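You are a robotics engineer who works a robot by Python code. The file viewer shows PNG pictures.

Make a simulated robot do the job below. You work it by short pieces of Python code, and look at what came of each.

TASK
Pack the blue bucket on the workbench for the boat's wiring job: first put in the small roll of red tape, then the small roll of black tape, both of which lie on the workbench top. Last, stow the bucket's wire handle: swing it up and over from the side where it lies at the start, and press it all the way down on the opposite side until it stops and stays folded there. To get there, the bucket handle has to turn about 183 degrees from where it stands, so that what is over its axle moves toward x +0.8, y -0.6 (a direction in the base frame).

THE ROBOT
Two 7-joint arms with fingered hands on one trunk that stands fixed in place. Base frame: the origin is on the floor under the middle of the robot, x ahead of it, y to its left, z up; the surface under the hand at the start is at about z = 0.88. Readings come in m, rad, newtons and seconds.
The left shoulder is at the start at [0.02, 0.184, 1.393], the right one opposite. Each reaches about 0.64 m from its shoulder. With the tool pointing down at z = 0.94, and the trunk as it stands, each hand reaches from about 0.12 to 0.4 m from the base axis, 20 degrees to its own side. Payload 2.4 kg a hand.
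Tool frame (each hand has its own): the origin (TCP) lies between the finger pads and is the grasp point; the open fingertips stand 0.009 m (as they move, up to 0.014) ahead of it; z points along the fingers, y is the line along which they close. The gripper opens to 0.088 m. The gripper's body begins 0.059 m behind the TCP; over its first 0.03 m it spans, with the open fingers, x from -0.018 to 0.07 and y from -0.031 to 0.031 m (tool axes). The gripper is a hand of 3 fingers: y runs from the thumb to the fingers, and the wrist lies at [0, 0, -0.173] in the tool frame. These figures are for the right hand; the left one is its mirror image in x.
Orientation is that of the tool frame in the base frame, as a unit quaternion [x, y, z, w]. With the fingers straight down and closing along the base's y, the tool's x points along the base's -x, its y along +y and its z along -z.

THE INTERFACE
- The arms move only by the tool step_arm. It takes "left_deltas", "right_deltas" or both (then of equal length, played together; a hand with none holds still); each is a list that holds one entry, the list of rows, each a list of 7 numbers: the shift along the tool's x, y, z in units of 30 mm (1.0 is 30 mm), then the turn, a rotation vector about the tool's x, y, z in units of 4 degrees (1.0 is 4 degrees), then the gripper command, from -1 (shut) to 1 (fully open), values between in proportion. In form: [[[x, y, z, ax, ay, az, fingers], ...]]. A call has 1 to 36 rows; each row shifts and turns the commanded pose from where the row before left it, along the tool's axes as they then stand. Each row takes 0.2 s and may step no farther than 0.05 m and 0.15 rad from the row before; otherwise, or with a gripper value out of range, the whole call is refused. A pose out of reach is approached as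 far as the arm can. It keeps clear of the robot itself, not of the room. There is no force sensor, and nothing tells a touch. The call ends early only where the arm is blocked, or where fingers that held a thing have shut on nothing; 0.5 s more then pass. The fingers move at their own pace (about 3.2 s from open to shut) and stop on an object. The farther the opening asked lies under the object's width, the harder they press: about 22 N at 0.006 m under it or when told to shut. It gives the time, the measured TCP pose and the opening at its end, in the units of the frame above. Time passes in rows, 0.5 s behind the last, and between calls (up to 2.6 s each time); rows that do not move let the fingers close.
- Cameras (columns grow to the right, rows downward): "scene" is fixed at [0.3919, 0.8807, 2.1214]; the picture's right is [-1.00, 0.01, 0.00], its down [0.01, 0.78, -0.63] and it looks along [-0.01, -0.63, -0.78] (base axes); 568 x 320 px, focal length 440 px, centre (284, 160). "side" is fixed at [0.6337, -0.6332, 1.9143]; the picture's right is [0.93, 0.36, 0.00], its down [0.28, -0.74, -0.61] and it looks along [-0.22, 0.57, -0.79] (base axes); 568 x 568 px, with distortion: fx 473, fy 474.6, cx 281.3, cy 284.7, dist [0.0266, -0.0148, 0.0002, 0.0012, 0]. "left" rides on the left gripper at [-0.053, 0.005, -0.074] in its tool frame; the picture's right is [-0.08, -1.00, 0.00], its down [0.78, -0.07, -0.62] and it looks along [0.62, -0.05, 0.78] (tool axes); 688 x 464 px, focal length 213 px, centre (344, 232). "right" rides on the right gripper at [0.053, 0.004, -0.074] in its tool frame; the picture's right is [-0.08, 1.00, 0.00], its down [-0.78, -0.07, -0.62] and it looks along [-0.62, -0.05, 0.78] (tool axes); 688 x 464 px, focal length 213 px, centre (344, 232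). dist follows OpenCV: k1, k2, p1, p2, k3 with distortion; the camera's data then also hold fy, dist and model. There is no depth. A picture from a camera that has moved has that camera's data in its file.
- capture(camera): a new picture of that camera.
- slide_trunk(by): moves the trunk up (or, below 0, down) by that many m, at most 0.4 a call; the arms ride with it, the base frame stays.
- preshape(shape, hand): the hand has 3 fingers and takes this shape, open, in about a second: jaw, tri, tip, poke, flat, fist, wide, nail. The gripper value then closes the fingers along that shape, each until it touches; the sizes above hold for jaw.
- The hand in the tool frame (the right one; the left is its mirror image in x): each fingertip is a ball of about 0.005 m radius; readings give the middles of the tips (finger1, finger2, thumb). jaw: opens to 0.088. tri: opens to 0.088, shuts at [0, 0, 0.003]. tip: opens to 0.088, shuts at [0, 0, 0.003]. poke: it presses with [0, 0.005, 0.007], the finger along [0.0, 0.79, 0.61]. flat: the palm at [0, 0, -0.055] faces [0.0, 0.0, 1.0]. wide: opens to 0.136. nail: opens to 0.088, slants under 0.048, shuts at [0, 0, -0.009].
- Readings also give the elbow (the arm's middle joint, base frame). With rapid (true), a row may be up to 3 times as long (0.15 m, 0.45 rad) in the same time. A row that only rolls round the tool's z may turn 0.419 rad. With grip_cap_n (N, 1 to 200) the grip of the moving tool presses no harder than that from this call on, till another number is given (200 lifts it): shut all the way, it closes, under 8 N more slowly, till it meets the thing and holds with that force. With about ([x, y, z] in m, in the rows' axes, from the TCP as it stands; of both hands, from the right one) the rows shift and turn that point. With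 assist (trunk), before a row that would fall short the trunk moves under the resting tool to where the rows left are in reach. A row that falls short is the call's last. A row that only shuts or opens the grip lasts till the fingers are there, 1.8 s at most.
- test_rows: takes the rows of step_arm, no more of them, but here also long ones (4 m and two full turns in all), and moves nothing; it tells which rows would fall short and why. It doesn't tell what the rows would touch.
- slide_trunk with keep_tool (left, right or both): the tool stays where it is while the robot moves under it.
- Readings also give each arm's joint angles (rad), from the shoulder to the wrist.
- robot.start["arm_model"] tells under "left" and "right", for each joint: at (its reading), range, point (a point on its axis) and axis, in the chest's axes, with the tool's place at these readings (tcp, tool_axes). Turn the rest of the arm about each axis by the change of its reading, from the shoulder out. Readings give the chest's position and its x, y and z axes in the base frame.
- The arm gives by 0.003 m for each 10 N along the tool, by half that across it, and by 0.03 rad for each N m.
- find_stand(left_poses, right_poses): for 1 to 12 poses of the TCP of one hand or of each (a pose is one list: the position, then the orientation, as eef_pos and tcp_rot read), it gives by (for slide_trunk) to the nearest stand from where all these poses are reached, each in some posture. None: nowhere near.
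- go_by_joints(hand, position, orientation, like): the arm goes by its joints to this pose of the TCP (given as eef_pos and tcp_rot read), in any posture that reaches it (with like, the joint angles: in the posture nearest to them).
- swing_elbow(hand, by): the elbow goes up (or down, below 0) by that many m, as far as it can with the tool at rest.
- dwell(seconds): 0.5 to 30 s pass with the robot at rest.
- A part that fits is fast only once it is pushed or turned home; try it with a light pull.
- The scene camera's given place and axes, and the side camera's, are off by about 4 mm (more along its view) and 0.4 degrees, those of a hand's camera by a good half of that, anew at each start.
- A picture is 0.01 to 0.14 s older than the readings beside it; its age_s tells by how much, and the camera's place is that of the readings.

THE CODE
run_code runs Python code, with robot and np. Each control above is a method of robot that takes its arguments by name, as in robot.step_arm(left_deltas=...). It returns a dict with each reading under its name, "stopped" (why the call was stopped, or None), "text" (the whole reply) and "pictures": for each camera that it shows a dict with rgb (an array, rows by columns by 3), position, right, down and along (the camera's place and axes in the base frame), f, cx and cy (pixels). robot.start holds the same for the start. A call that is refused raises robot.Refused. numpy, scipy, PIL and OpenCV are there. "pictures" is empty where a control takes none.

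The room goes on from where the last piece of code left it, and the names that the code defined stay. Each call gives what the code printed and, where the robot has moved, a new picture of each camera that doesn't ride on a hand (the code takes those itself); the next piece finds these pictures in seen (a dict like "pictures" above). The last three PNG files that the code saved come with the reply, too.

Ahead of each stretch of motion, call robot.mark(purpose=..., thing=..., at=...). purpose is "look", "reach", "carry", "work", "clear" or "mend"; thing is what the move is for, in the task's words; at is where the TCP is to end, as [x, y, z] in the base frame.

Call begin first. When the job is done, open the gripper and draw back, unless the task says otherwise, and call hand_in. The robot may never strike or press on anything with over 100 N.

Request:
begin()

```text
The code runs in /workdir/runs/start0.
time: 0.0
left_eef_pos: [0.2974, 0.1316, 1.4772]
left_tcp_rot: [-0.002, 1.0, 0.0, 0.001]
left_finger_gap: 0.0878
left_shape: jaw
left_fingertips: [[-0.0078, 0.0491, 0.0033], [0.0075, 0.0485, 0.0028], [0.0, -0.0497, 0.0031]]
left_joint angles: [2.637, 0.471, 1.058, 1.428, 2.456, 1.789, -0.764]
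left_elbow: [0.1412, 0.2727, 1.5822]
right_eef_pos: [0.3516, -0.1322, 1.4266]
right_tcp_rot: [0.0, 1.0, 0.0, 0.0]
right_finger_gap: 0.0879
right_shape: jaw
right_fingertips: [[0.0081, 0.0492, 0.004], [-0.0079, 0.0491, 0.0038], [-0.0003, -0.0502, 0.0026]]
right_joint angles: [2.74, 0.049, 0.293, 1.326, -0.157, -1.442, -1.297]
right_elbow: [0.1344, -0.1844, 1.6013]
trunk travel left (down, up): [-0.606, 0.224]
chest position: [0.0007, 0.0002, 1.3933]
chest axes: [[1.0, 0.0, -0.0002], [0.0, 1.0, 0.0], [0.0002, 0.0, 1.0]]
at 0 s; pictures: scene, side
```

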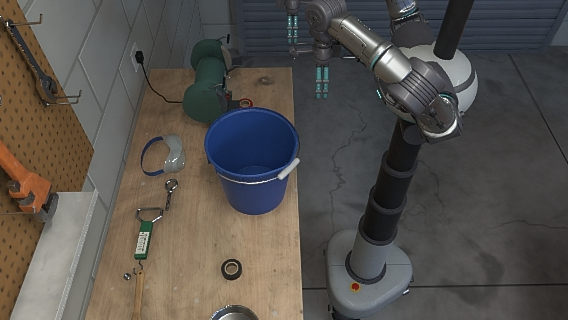

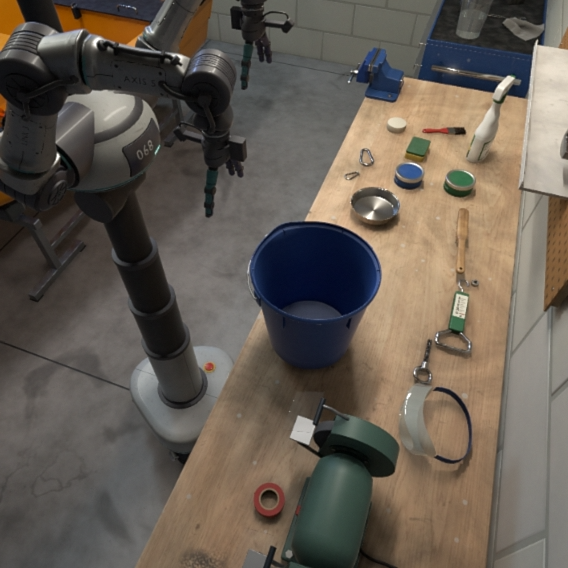

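```python
from PIL import Image
import cv2, json
S=robot.start
print(S.keys())
for k,v in S['pictures'].items():
    print(k,{a:(b if a!='rgb' else b.shape) for a,b in v.items()})
print(S['arm_model'])
def save(p,name,box=None,s=3):
    im=Image.fromarray(p['rgb'])
    if box: im=im.crop(box)
    im=im.resize((int(im.width*s),int(im.height*s)),Image.BICUBIC); im.save(name)
save(S['pictures']['scene'],'a.png',(150,50,350,320),5)
save(S['pictures']['side'],'b.png',(200,180,480,568),3.5)
```

```text
dict_keys(['stopped', 'text', 'time', 'left_eef_pos', 'left_tcp_rot', 'left_finger_gap', 'left_shape', 'left_fingertips', 'left_joint angles', 'left_elbow', 'right_eef_pos', 'right_tcp_rot', 'right_finger_gap', 'right_shape', 'right_fingertips', 'right_joint angles', 'right_elbow', 'trunk travel left (down, up)', 'chest position', 'chest axes', 'pictures', 'arm_model'])
scene {'position': array([0.3919, 0.8807, 2.1214]), 'right': array([-0.9999,  0.0125,  0.    ]), 'down': array([ 0.0097,  0.7781, -0.628 ]), 'along': array([-0.0079, -0.628 , -0.7782]), 'f': 439.6, 'cx': 284.0, 'cy': 160.0, 'age_s': 0.04, 'rgb': (320, 568, 3)}
right {'position': array([ 0.2989, -0.1281,  1.5003]), 'right': array([ 8.510e-02,  9.964e-01, -1.000e-04]), 'down': array([ 0.7808, -0.0666,  0.6212]), 'along': array([ 0.6189, -0.053 , -0.7837]), 'f': 212.6, 'cx': 344.0, 'cy': 232.0, 'age_s': 0.047, 'rgb': (464, 688, 3)}
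left {'position': array([0.3505, 0.1369, 1.5498]), 'right': array([ 8.590e-02, -9.963e-01, -4.000e-04]), 'down': array([-0.7814, -0.0677,  0.6204]), 'along': array([-0.6181, -0.053 , -0.7843]), 'f': 212.6, 'cx': 344.0, 'cy': 232.0, 'age_s': 0.031, 'rgb': (464, 688, 3)}
side {'position': array([ 0.6337, -0.6332,  1.9143]), 'right': array([0.9341, 0.357 , 0.    ]), 'down': array([ 0.2816, -0.7368, -0.6146]), 'along': array([-0.2194,  0.5741, -0.7888]), 'f': 473.0, 'cx': 281.3, 'cy': 284.7, 'fy': 474.6, 'dist': array([ 0.0266, -0.0148,  0.0002,  0.0012,  0.    ]), 'model': 'radial', 'age_s': 0.095, 'rgb': (568, 568, 3)}
{'left': {'at': [2.63649, 0.47176, 1.0568, 1.42838, 2.45603, 1.78931, -0.76463], 'range': [[-1.15192, 2.96706], [-0.40143, 2.56563], [-2.56563, 2.56563], [0.03491, 2.51327], [-2.86234, 2.86234], [-2.00713, 2.00713], [-3.00197, 3.00197]], 'point': [[0.0197, 0.1231, 0.0002], [0.0197, 0.1843, 0.0002], [0.0506, 0.2169, 0.0562], [0.139, 0.2726, 0.1896], [0.1957, 0.2376, 0.2248], [0.2973, 0.132, 0.2576], [0.2974, 0.132, 0.2026]], 'axis': [[0.0, -1.0, 0.0], [-0.8752, 0.0, 0.4837], [-0.4309, -0.4544, -0.7797], [0.6541, 0.438, -0.6167], [-0.6766, 0.7033, -0.2181], [0.7205, 0.6935, 0.0014], [-0.002, 0.0, 1.0]], 'slides': [False, False, False, False, False, False, False], 'tcp': [0.2976, 0.132, 0.0845], 'tool_axes': [[-1.0, -0.0017, -0.002], [-0.0017, 1.0, 0.0], [0.002, 0.0, -1.0]]}, 'right': {'at': [2.74052, 0.04817, 0.29304, 1.32715, -0.15725, -1.44199, -1.29678], 'range': [[-1.15192, 2.96706], [-0.40143, 2.56563], [-2.56563, 2.56563], [0.03491, 2.51327], [-2.86234, 2.86234], [-2.00713, 2.00713], [-3.00197, 3.00197]], 'point': [[0.0197, -0.1232, 0.0002], [0.0197, -0.1844, 0.0002], [0.0476, -0.1878, 0.0662], [0.1361, -0.1883, 0.2108], [0.2079, -0.1724, 0.2274], [0.3512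, -0.1321, 0.2081], [0.3513, -0.1321, 0.1531]], 'axis': [[0.0, -1.0, 0.0], [0.9207, 0.0, -0.3902], [0.3897, -0.0481, 0.9197], [-0.248, 0.9563, 0.1551], [0.9547, 0.2684, -0.1282], [0.2706, -0.9627, 0.0001], [0.0003, -0.0001, -1.0]], 'slides': [False, False, False, False, False, False, False], 'tcp': [0.3513, -0.1321, 0.035], 'tool_axes': [[-1.0, -0.0001, -0.0003], [-0.0001, 1.0, -0.0001], [0.0003, -0.0001, -1.0]]}}
at 0 s; pictures: a.png, b.png
```

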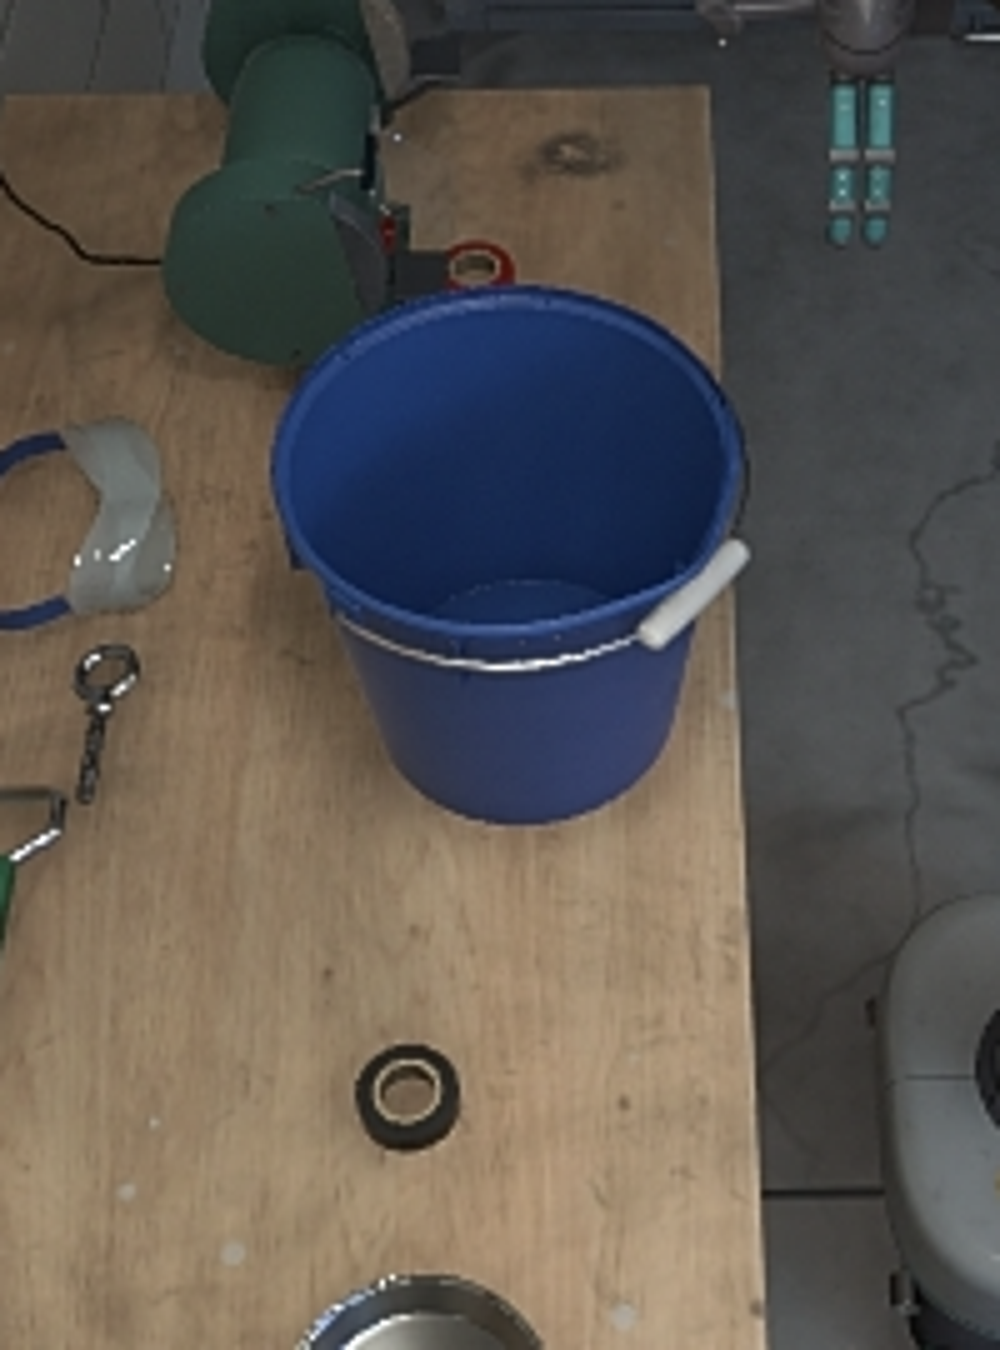

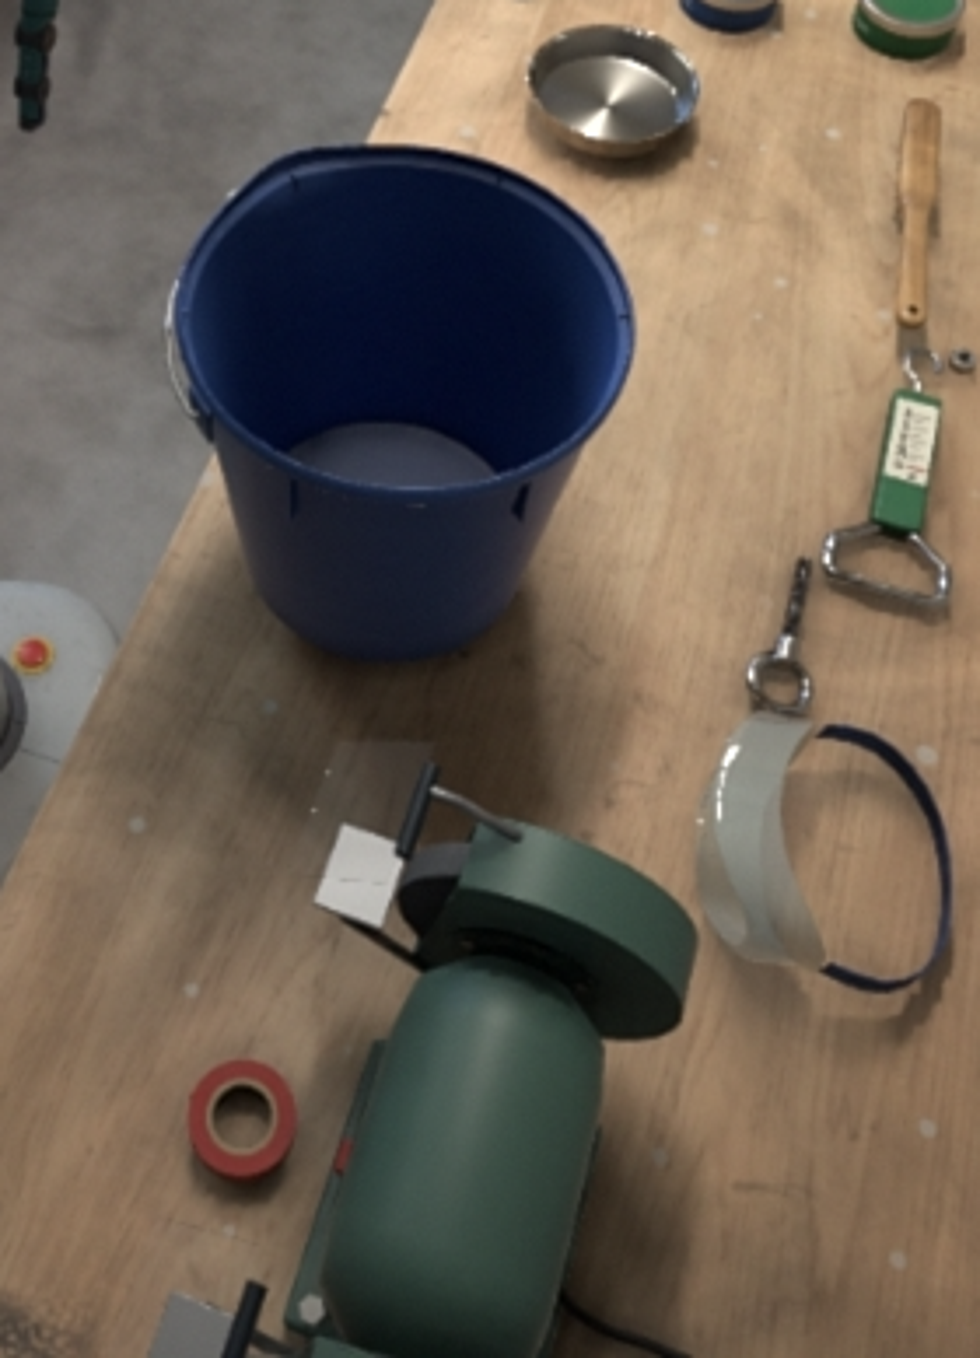

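```python
from scipy.spatial.transform import Rotation as R
from scipy.optimize import least_squares
P0=S['pictures']
def ray(p,u,v):
    if 'dist' in p:
        K=np.array([[p['f'],0,p['cx']],[0,p['fy'],p['cy']],[0,0,1]])
        x,y=cv2.undistortPoints(np.array([[[u,v]]],float),K,np.array(p['dist']))[0,0]
    else:
        x,y=(u-p['cx'])/p['f'],(v-p['cy'])/p['f']
    d=x*np.array(p['right'])+y*np.array(p['down'])+np.array(p['along'])
    return np.array(p['position']),d/np.linalg.norm(d)
def atz(p,u,v,z):
    o,d=ray(p,u,v); return o+d*(z-o[2])/d[2]
def proj(p,X):
    X=np.atleast_2d(X)-np.array(p['position'])
    x,y,z=X@p['right'],X@p['down'],X@p['along']
    x=x/z;y=y/z
    if 'dist' in p:
        k1,k2,p1,p2,k3=p['dist'];r2=x*x+y*y;c=1+k1*r2+k2*r2**2+k3*r2**3
        x,y=x*c+2*p1*x*y+p2*(r2+2*x*x),y*c+p1*(r2+2*y*y)+2*p2*x*y
    return np.stack([p['cx']+p['f']*x,p['cy']+p.get('fy',p['f'])*y],1)
def tri(*obs):
    A=np.zeros((3,3));b=np.zeros(3);rs=[]
    for p,u,v in obs:
        o,d=ray(p,u,v);M=np.eye(3)-np.outer(d,d);A+=M;b+=M@o;rs.append((o,M))
    X=np.linalg.solve(A,b)
    return X,[float(np.linalg.norm(M@(X-o))) for o,M in rs]
np.set_printoptions(precision=4,suppress=True)
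save(P0['left'],'a.png',None,2)
save(P0['right'],'b.png',None,2)
print('red',tri((P0['scene'],150+477/5-.5,50+268/5-.5),(P0['side'],200+242/3.5-.5,180+1117/3.5-.5)))
print('black',atz(P0['scene'],150+408/5,50+1089/5,0.9))
```

```text
red (array([ 0.5265, -0.4076,  0.8927]), [0.0062574161304597385, 0.006257416130459834])
black [0.5408 0.3059 0.9   ]
at 0 s; pictures: a.png, b.png
```

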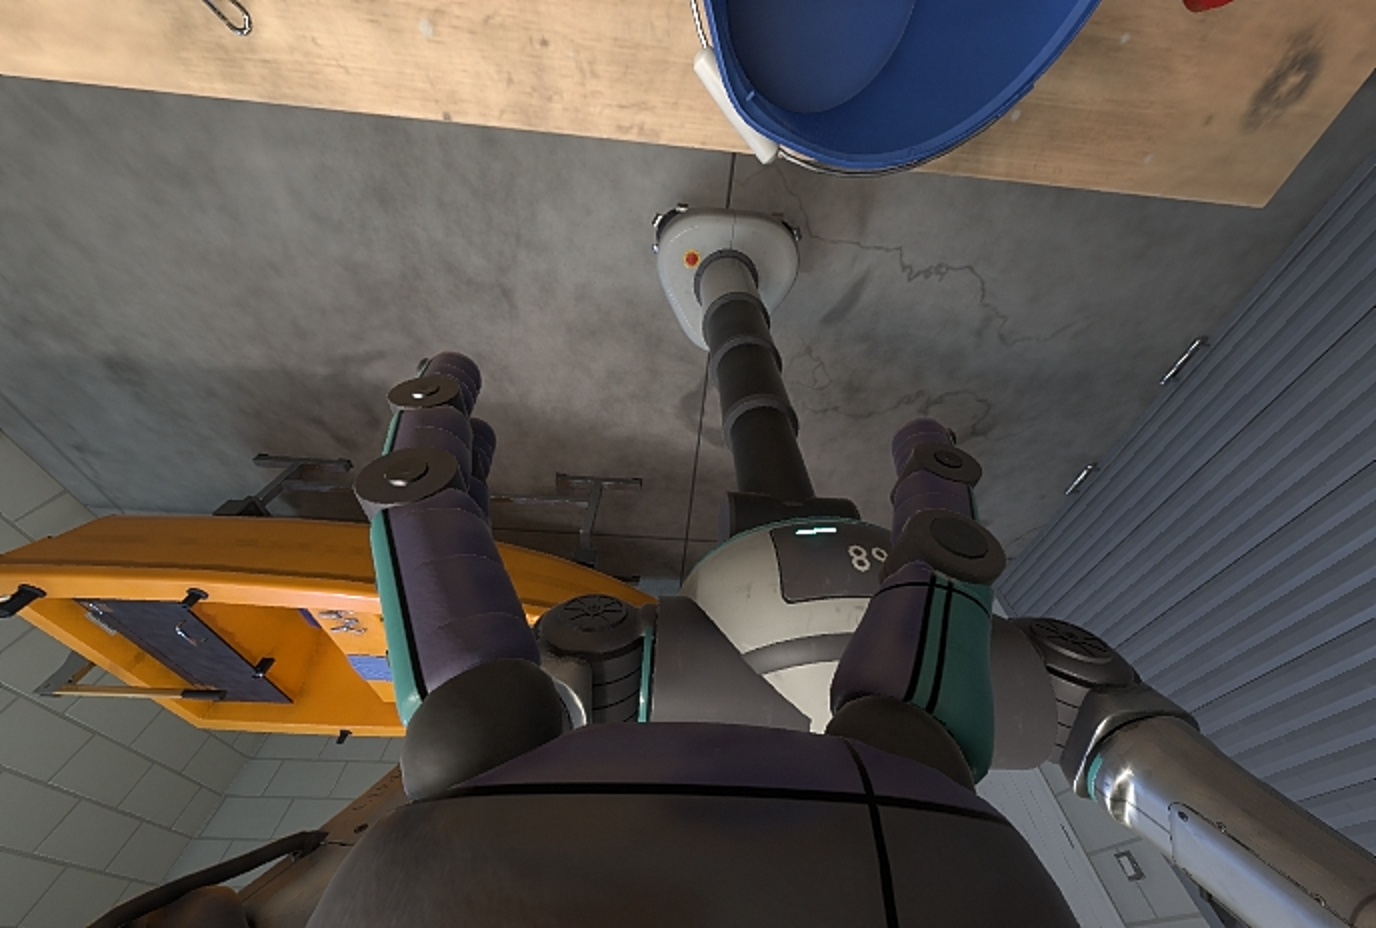

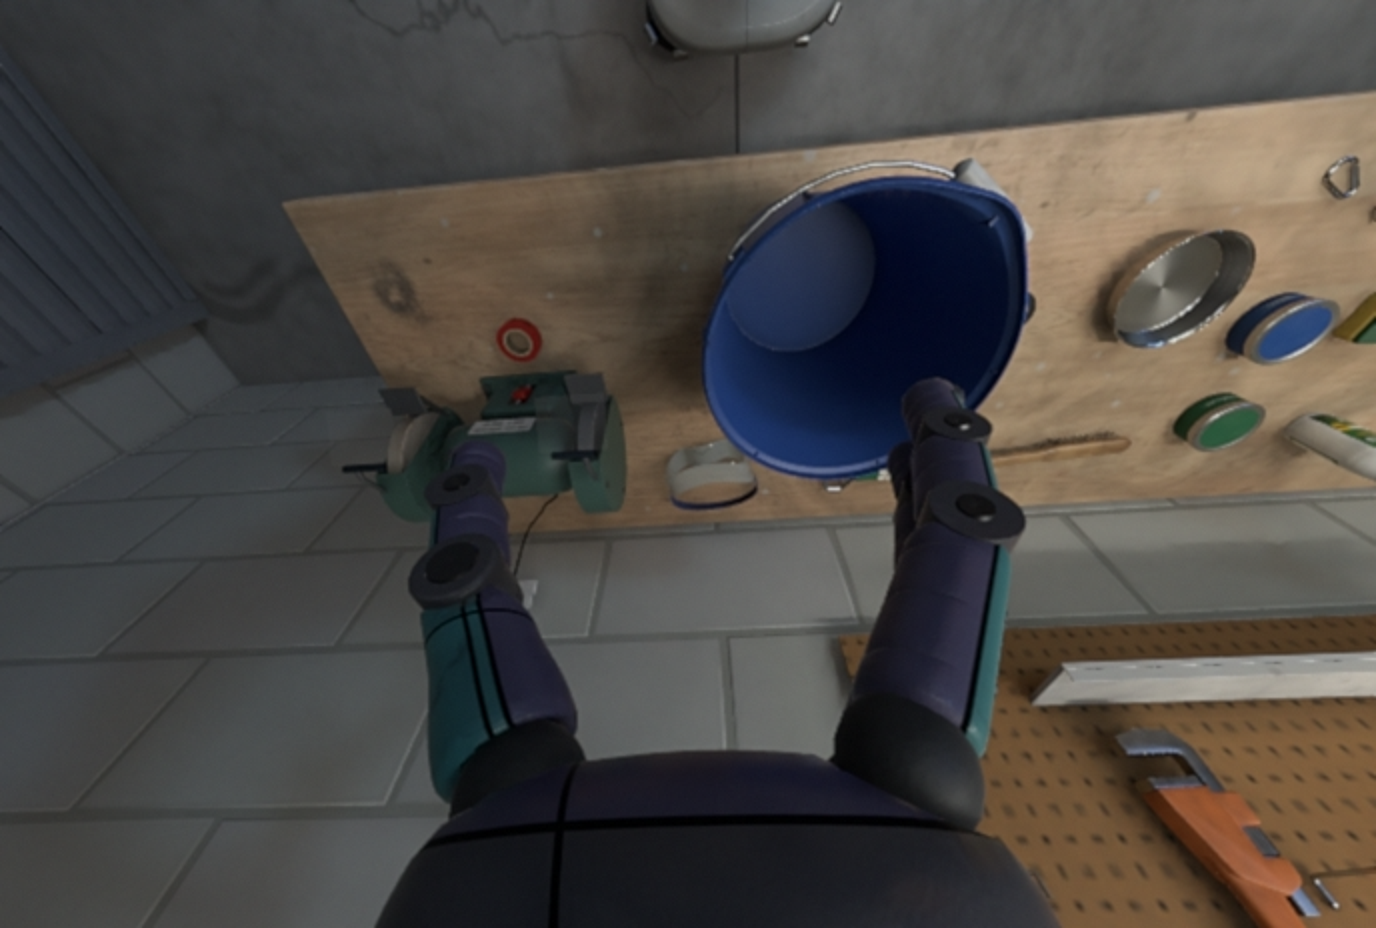

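```python
from PIL import ImageDraw
def view(p,name,box=None,s=4,pts=None,gam=1.0,grid=None,lines=None):
    a=p['rgb']
    if gam!=1: a=(255*(a/255.)**gam).astype(np.uint8)
    im=Image.fromarray(a)
    if box is None: box=(0,0,im.width,im.height)
    im=im.crop(box); im=im.resize((int(im.width*s),int(im.height*s)),Image.BICUBIC)
    d=ImageDraw.Draw(im)
    T=lambda u,v:((u+.5-box[0])*s,(v+.5-box[1])*s)
    if grid:
        for u in range((box[0]//grid+1)*grid,box[2],grid):
            x,_=T(u,0); d.line([(x,0),(x,8)],fill='yellow'); d.text((x+2,8),str(u),fill='yellow')
        for v in range((box[1]//grid+1)*grid,box[3],grid):
            _,y=T(0,v); d.line([(0,y),(8,y)],fill='yellow'); d.text((10,y-4),str(v),fill='yellow')
        for u in range((box[0]//grid+1)*grid,box[2],grid):
            for v in range((box[1]//grid+1)*grid,box[3],grid):
                x,y=T(u,v); d.point([(x,y),(x+1,y),(x-1,y),(x,y+1),(x,y-1)],fill='yellow')
    if pts is not None:
        for u,v in proj(p,pts):
            x,y=T(u,v); d.ellipse([x-1.5,y-1.5,x+1.5,y+1.5],fill='lime')
    if lines is not None:
        for L,c in lines:
            d.line([T(u,v) for u,v in proj(p,L)],fill=c,width=1)
    im.save(name)
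view(P0['scene'],'a.png',(190,90,320,220),9,gam=.7,grid=10)
view(P0['side'],'b.png',(235,205,395,375),7,gam=.6,grid=10)
view(P0['right'],'c.png',(335,65,535,250),6,gam=.7,grid=10)
```

```text
at 0 s; pictures: a.png, b.png, c.png
```

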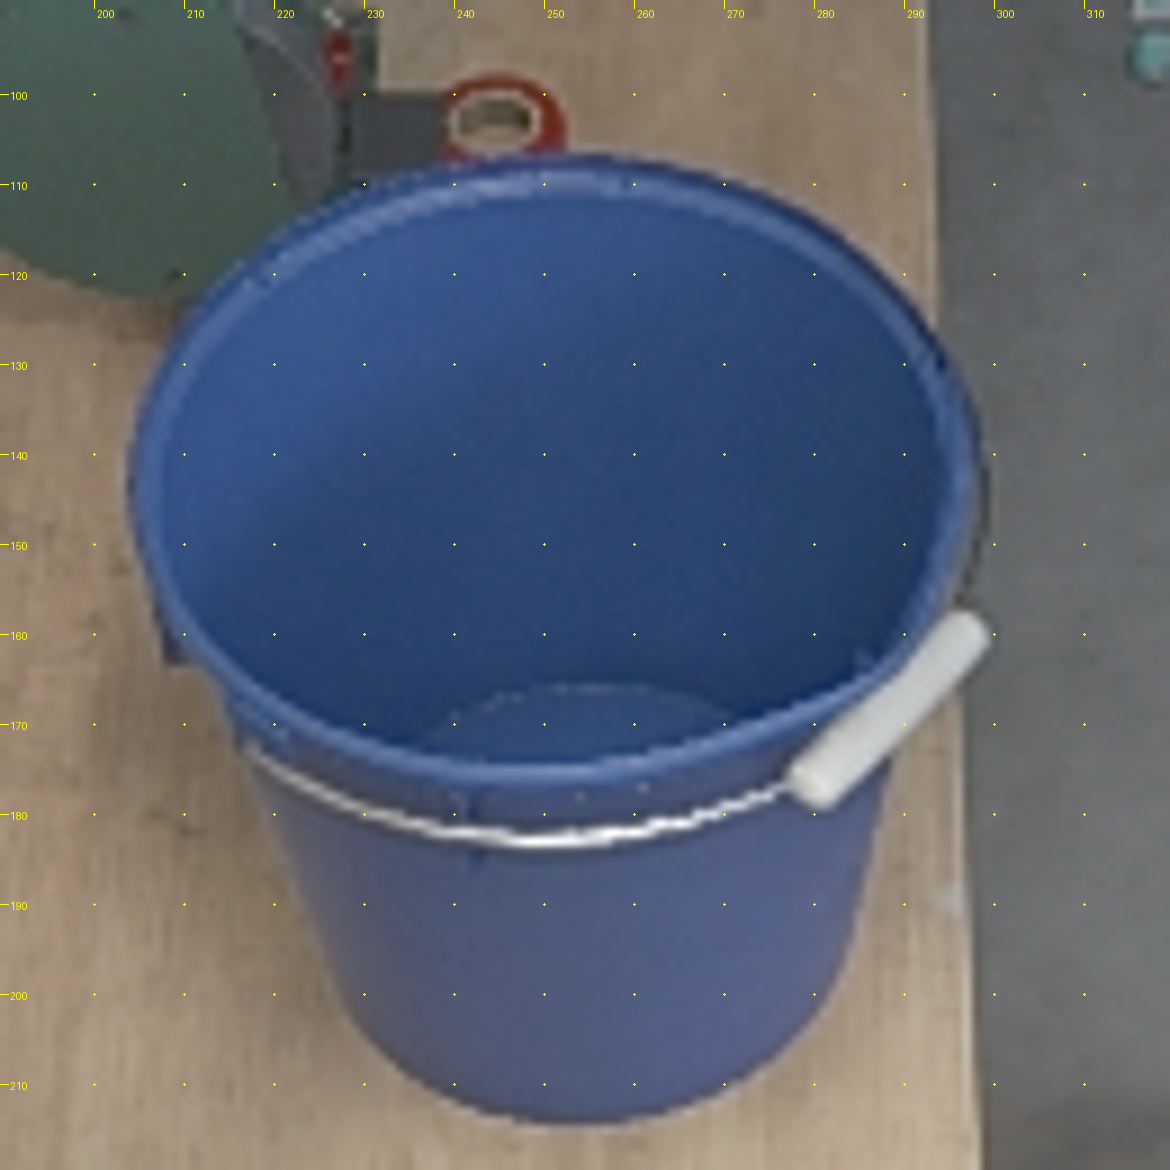

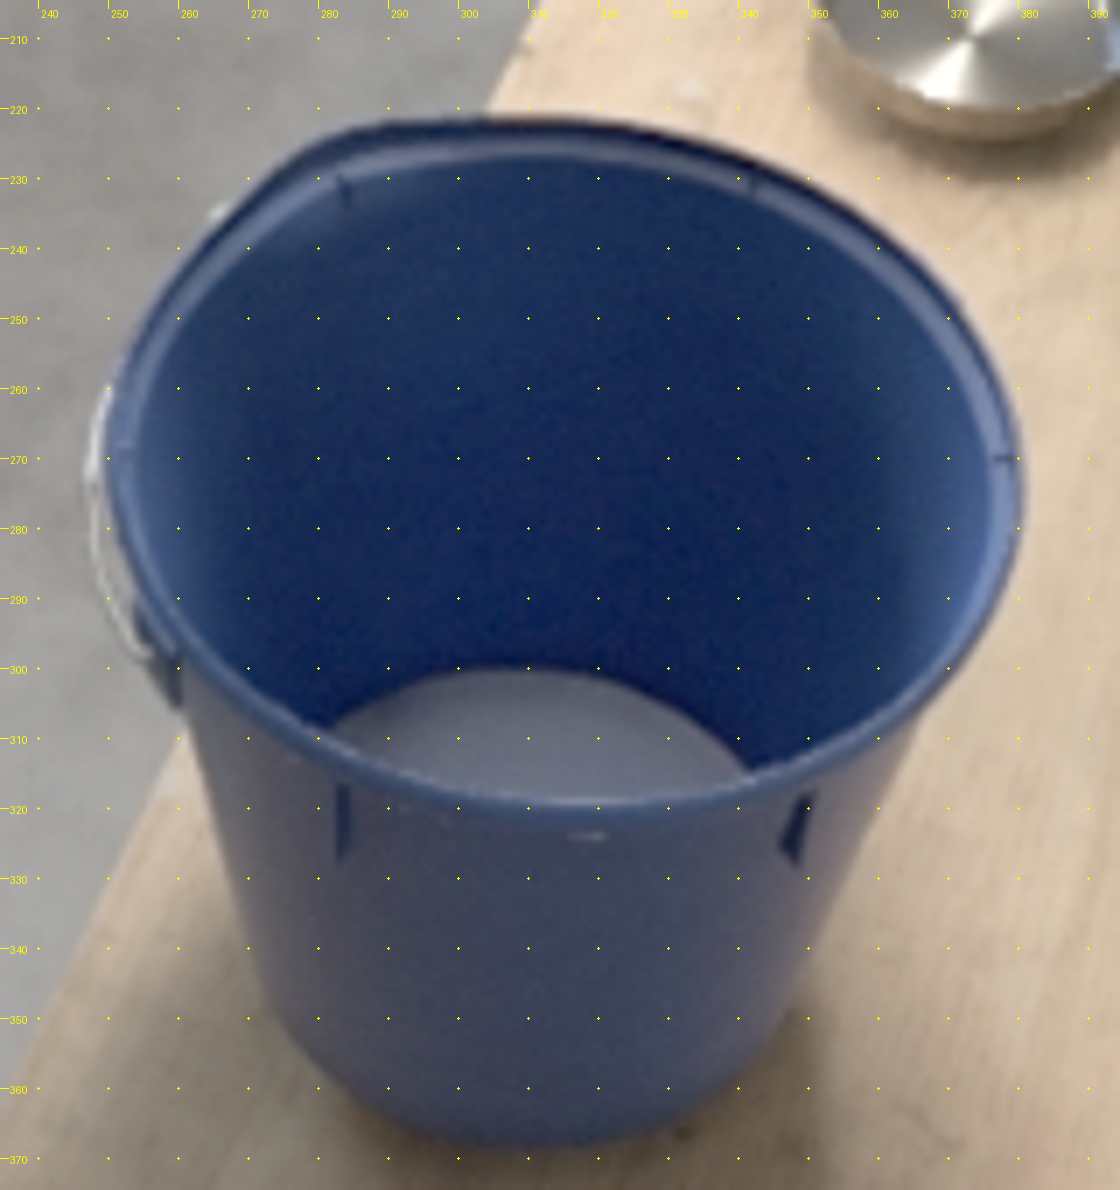

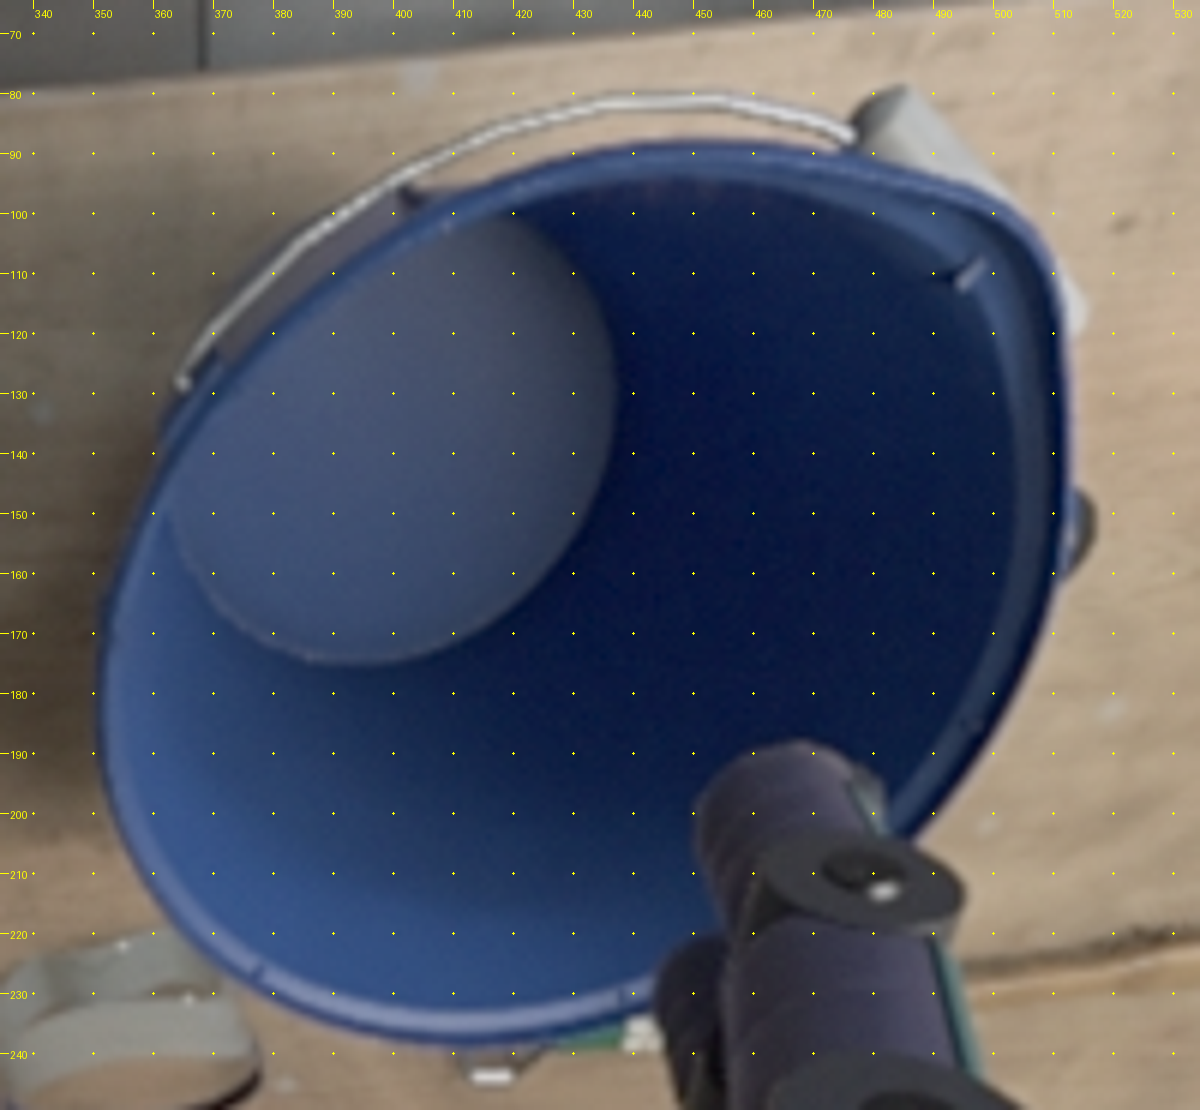

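```python
view(P0['left'],'a.png',(330,0,560,110),6,gam=.8,grid=10)
view(P0['right'],'b.png',(130,80,350,280),6,gam=.7,grid=10)
view(P0['side'],'c.png',(170,380,410,568),6,gam=.7,grid=10)
```

```text
at 0 s; pictures: a.png, b.png, c.png
```

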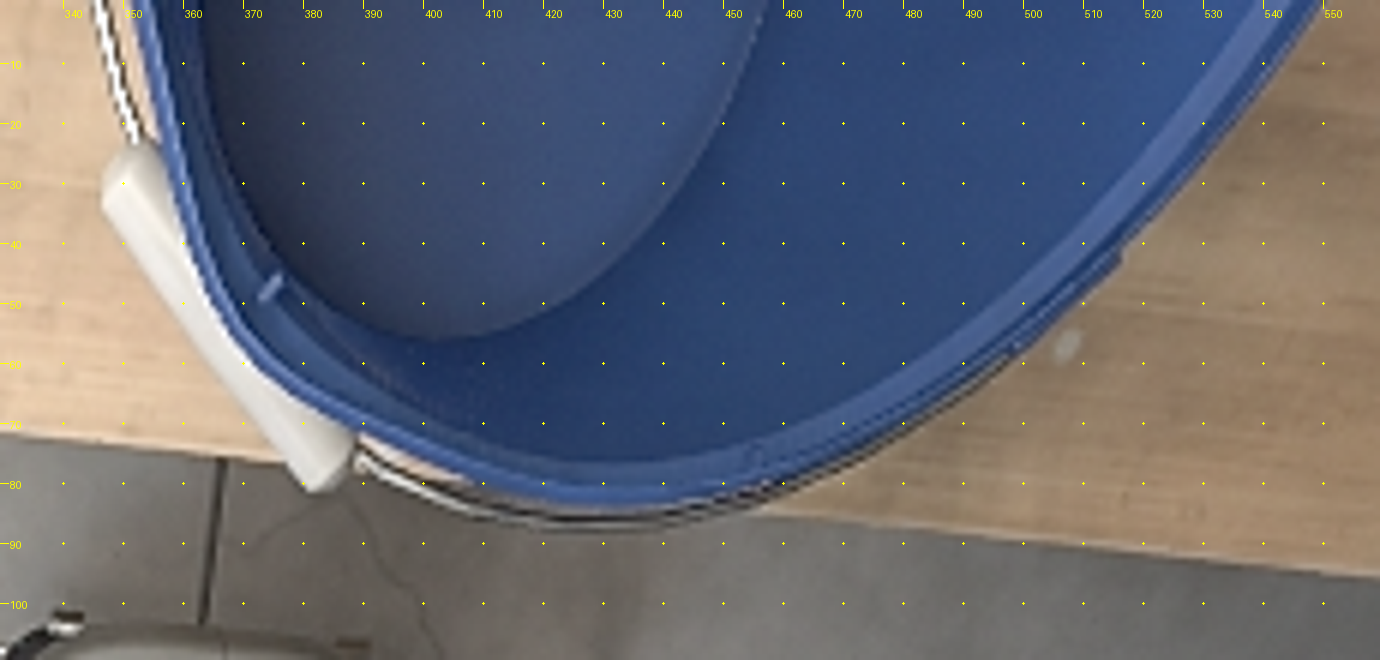

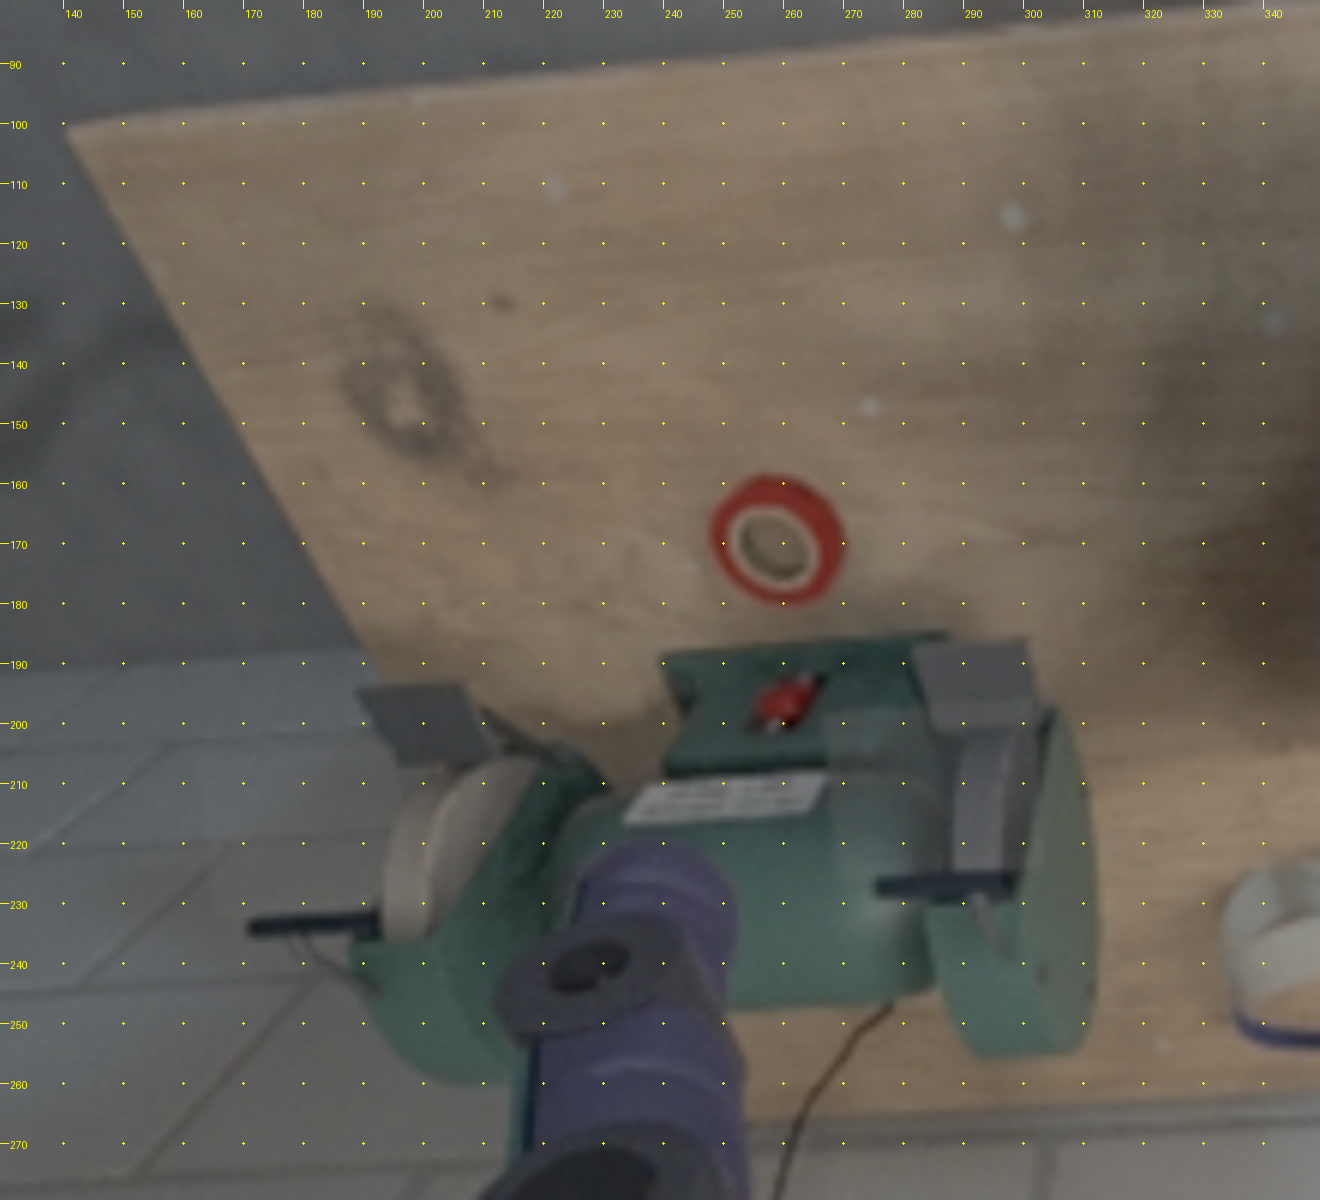

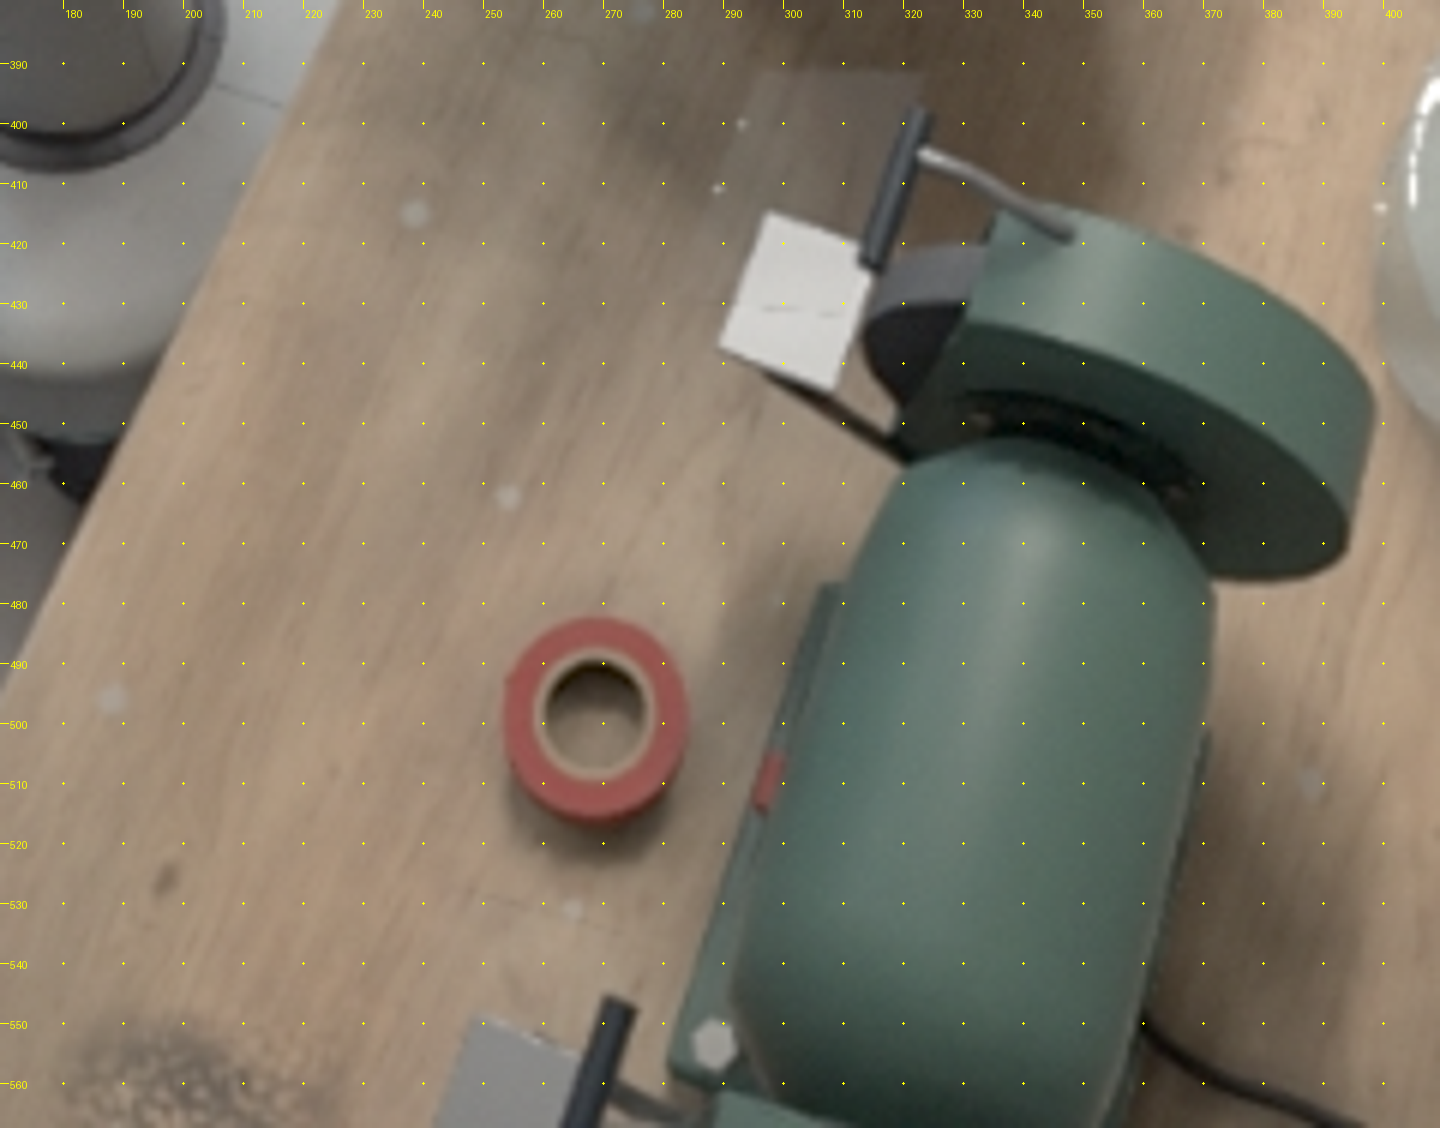

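```python
obs={
'corner':dict(scene=(291.3,67.1),right=(140.3,100.8),left=(631.5,103)),
'A':dict(right=(298.2,115.5),side=(238.5,415),left=(507.3,57)),
'B':dict(right=(274.5,147.3),side=(254,462.2),left=(562.5,18.5)),
'C':dict(right=(221.8,110.8),side=(188,496),left=(574.5,78.5)),
'D':dict(right=(213,129.8),side=(197,526),scene=(273.3,90.3)),
'E':dict(right=(404.5,77),scene=(295,189.3)),
'F':dict(right=(575.5,97.5),side=(333,217.3),scene=(274.3,312.7),left=(213,14)),
'G':dict(right=(595,57.5),scene=(300.8,311.2),side=(309.8,211.5)),
'H':dict(right=(519.8,183),scene=(196,300),side=(402.5,245.5)),
'I':dict(right=(499,201.8),scene=(174.9,287.9),side=(422.5,260.3)),
'J':dict(right=(521.7,101.8),scene=(274.3,270)),
'red':dict(right=(258.5,170.3),side=(268.5,498.5),scene=(244.6,102.8)),
'rib':dict(right=(496,110),side=(283.8,231.8),left=(374.5,47.5)),
}
for k,o in obs.items():
    print(k,*tri(*[(P0[c],u+.5,v+.5) for c,(u,v) in o.items()]))
cams=['scene','side','left','right']
def adj(p,x,off=0.5):
    q=dict(p);Rm=R.from_rotvec(x[3:]).as_matrix()
    q['position']=p['position']+x[:3]
    for k in('right','down','along'): q[k]=Rm@p[k]
    q['cx']=p['cx']-off;q['cy']=p['cy']-off
    return q
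keys=list(obs)
X0=np.array([tri(*[(P0[c],u,v) for c,(u,v) in obs[k].items()])[0] for k in keys])
def res(x):
    C={c:adj(P0[c],x[6*i:6*i+6]) for i,c in enumerate(cams)}
    X=x[25:].reshape(-1,3);r=[]
    for i,c in enumerate(cams):
        f=1 if i<2 else .55
        r+=list(x[6*i:6*i+3]/(.003*f))+list(x[6*i+3:6*i+6]/(.005*f))
    for k,Xi in zip(keys,X):
        for c,uv in obs[k].items(): r+=list((proj(C[c],Xi)[0]-uv)/.5)
        if k not in('red','rib'): r.append((Xi[2]-x[24])/.0005)
    return np.array(r)
s=least_squares(res,np.r_[np.zeros(24),.88,X0.ravel()])
print(s.cost,s.x[:24].reshape(4,6),s.x[24])
for k,X in zip(keys,s.x[25:].reshape(-1,3)):print(k,X)
CX={c:s.x[6*i:6*i+6] for i,c in enumerate(cams)}
C0={c:adj(P0[c],CX[c]) for c in cams}
```

```text
corner [ 0.3339 -0.6454  0.8781] [0.005154163901410748, 0.004638045038524399, 0.004135757762597384]
A [ 0.3942 -0.2607  0.8747] [0.005426744457185357, 0.006446857747299413, 0.003229520811481311]
B [ 0.4684 -0.3455  0.8762] [0.005308576652036853, 0.006244134488469341, 0.0036433253888908924]
C [ 0.3676 -0.4566  0.8743] [0.005417286456458024, 0.00596327392641696, 0.004104454556576778]
D [ 0.4112 -0.5     0.8714] [0.0031735917332787753, 0.006913151798784167, 0.00604021651997901]
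E [0.3392 0.0126 0.8816] [0.0022802862583536786, 0.002280286258353512]
F [0.4102 0.4338 0.8785] [0.006934707182719753, 0.009976031443213258, 0.0027582640930663748, 0.0011850004834881064]
G [0.3338 0.4312 0.8795] [0.006709986671452021, 0.003563744330120705, 0.009303976349652564]
H [0.6361 0.3942 0.8782] [0.007105527209323192, 0.0028884819534210574, 0.009296361054928714]
I [0.7022 0.3566 0.8773] [0.005842925165713739, 0.0031865352630619207, 0.008417790797407742]
J [0.4124 0.3084 0.8834] [1.4689752403145313e-05, 1.4689752403176641e-05]
red [ 0.5268 -0.4057  0.8903] [0.003493735931455851, 0.006447471962166084, 0.005210720974658051]
rib [0.3711 0.0918 1.13  ] [0.007174477209447165, 0.008616299865258185, 0.001974420777477982]
10.673897912076757 [[ 0.0003  0.0004  0.0011 -0.0014 -0.0003 -0.0051]
 [ 0.0012  0.0047  0.0006  0.0038 -0.002  -0.004 ]
 [ 0.0001  0.0007 -0.0001  0.0014  0.0008 -0.0026]
 [-0.0005 -0.0022 -0.0004 -0.0022 -0.0001  0.0036]] 0.8817100269271364
corner [ 0.3311 -0.6441  0.8817]
A [ 0.3951 -0.2569  0.8817]
B [ 0.4688 -0.3414  0.8818]
C [ 0.3686 -0.4508  0.8817]
D [ 0.4106 -0.4939  0.8817]
E [0.3363 0.0094 0.8817]
F [0.4113 0.4342 0.8817]
G [0.3351 0.4323 0.8818]
H [0.6369 0.3944 0.8818]
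I [0.7027 0.3564 0.8817]
J [0.4103 0.3055 0.8817]
red [ 0.5255 -0.4013  0.8992]
rib [0.3726 0.0941 1.1319]
at 0 s; pictures: none, as the robot has not moved
```

```python
def z2(box,s,pts): return [(box[0]+x/s-.5,box[1]+y/s-.5) for x,y in pts]
rim={'scene':z2((190,90),9,[(128,480),(160,360),(250,255),(400,178),(570,153),(720,178),(860,260),(940,360),(977,470)]),
'side':z2((235,205),7,[(540,118),(700,140),(850,205),(960,305),(1026,480),(1000,605),(925,705),(108,470),(135,330)]),
'right':z2((335,65),6,[(97,700),(120,850),(200,960),(330,1030),(480,1048),(620,1020),(130,520),(300,315),(500,185),(700,140),(1040,630),(960,785)]),
'left':z2((330,0),6,[(1320,5),(1200,165),(620,506),(135,5)])}
def circ(c,r,n=720):
    t=np.linspace(0,2*np.pi,n);return np.c_[c[0]+r*np.cos(t),c[1]+r*np.sin(t),np.full(n,c[2])]
def rr(x):
    out=[]
    L=circ(x[:3],x[3],3000)
    for c,pts in rim.items():
        for u,v in pts:
            o,d=ray(C0[c],u,v);W=L-o
            out.append(np.min(np.linalg.norm(W-np.outer(W@d,d),axis=1))-0.003)
    return np.array(out)
def rr0(x):
    return np.array([np.linalg.norm(atz(C0[c],u,v,x[2])[:2]-x[:2])-x[3] for c,pts in rim.items() for u,v in pts])
s=least_squares(rr0,[.48,0,1.14,.14]);print(s.x,s.fun)
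print('grip end -y',tri((C0['scene'],297,159.8),(C0['right'],477.5,87.5),(C0['left'],387,75.5)))
print('grip end +y',tri((C0['scene'],279.8,176.3),(C0['left'],352.5,25)))
print('pivot -y',tri((C0['side'],255,298),(C0['right'],364.8,128)))
for n,o in dict(restA=((289.3,437),(281.5,187.5)),restB=((297.3,414.5),(300.5,186)),restC=((308,444.5),(284.5,201)),barA=((314,424),(275.7,227)),barB=((323,397.5),(298,226.5)),bar2=((273,546),(193,233)),rest2=((249.5,549),(207,193.5)),sw=((297,510),(260,196)),shield=((283,431),(267,198)),base=((280.5,557),(240,188.5))).items():
    print(n,tri((C0['side'],*o[0]),(C0['right'],*o[1])))
print('red', atz(C0['side'],253.3,498.5,.899),atz(C0['side'],284,498.5,.899))
view(C0['scene'],'a.png',(210,250,255,290),20,gam=.7,grid=5)
view(C0['side'],'b.png',(300,180,400,260),10,gam=.7,grid=10)
```

```text
[0.4765 0.0069 1.1406 0.1392] [-0.0014 -0.0011 -0.0003 -0.0001  0.     -0.0011 -0.0037 -0.0022  0.0038
  0.002   0.0011  0.0009  0.0004 -0.0001 -0.0006 -0.0011  0.0005  0.0019
 -0.0001  0.0024  0.0028  0.002   0.001  -0.0018  0.0017 -0.0029 -0.0014
 -0.0003 -0.0024 -0.0014 -0.0001  0.0002  0.0011  0.0002]
grip end -y (array([0.3408, 0.0666, 1.1151]), [0.0026733635811042674, 0.0027888521757663065, 0.0009929876167896034])
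grip end +y (array([0.3924, 0.1293, 1.1183]), [0.0027197476391860233, 0.0027197476391860606])
pivot -y (array([ 0.3827, -0.1038,  1.1288]), [0.00014594766597889684, 0.0001459476659787781])
restA (array([ 0.5337, -0.3083,  1.007 ]), [0.0009374592623787321, 0.0009374592623787501])
restB (array([ 0.5334, -0.2596,  1.0066]), [0.0005802751414855068, 0.0005802751414855057])
restC (array([ 0.5723, -0.31  ,  1.0087]), [0.0011590914687231624, 0.0011590914687234983])
barA (array([ 0.5784, -0.309 ,  1.1139]), [0.00043988044674211056, 0.00043988044674205386])
barB (array([ 0.5788, -0.2573,  1.1165]), [2.3036685113326068e-05, 2.3036685113494495e-05])
bar2 (array([ 0.5799, -0.5077,  1.1133]), [0.0005286624164809031, 0.0005286624164810987])
rest2 (array([ 0.5362, -0.5097,  1.0027]), [9.083776480253341e-05, 9.083776480271742e-05])
sw (array([ 0.5891, -0.4078,  0.9339]), [0.001207184081440385, 0.0012071840814402285])
shield (array([ 0.5263, -0.3249,  1.0715]), [0.001030341498034, 0.0010303414980340178])
base (array([ 0.5837, -0.4857,  0.8853]), [6.957604213547587e-05, 6.95760421355798e-05])
red [ 0.4974 -0.4119  0.899 ] [ 0.555  -0.3901  0.899 ]
at 0 s; pictures: a.png, b.png
```

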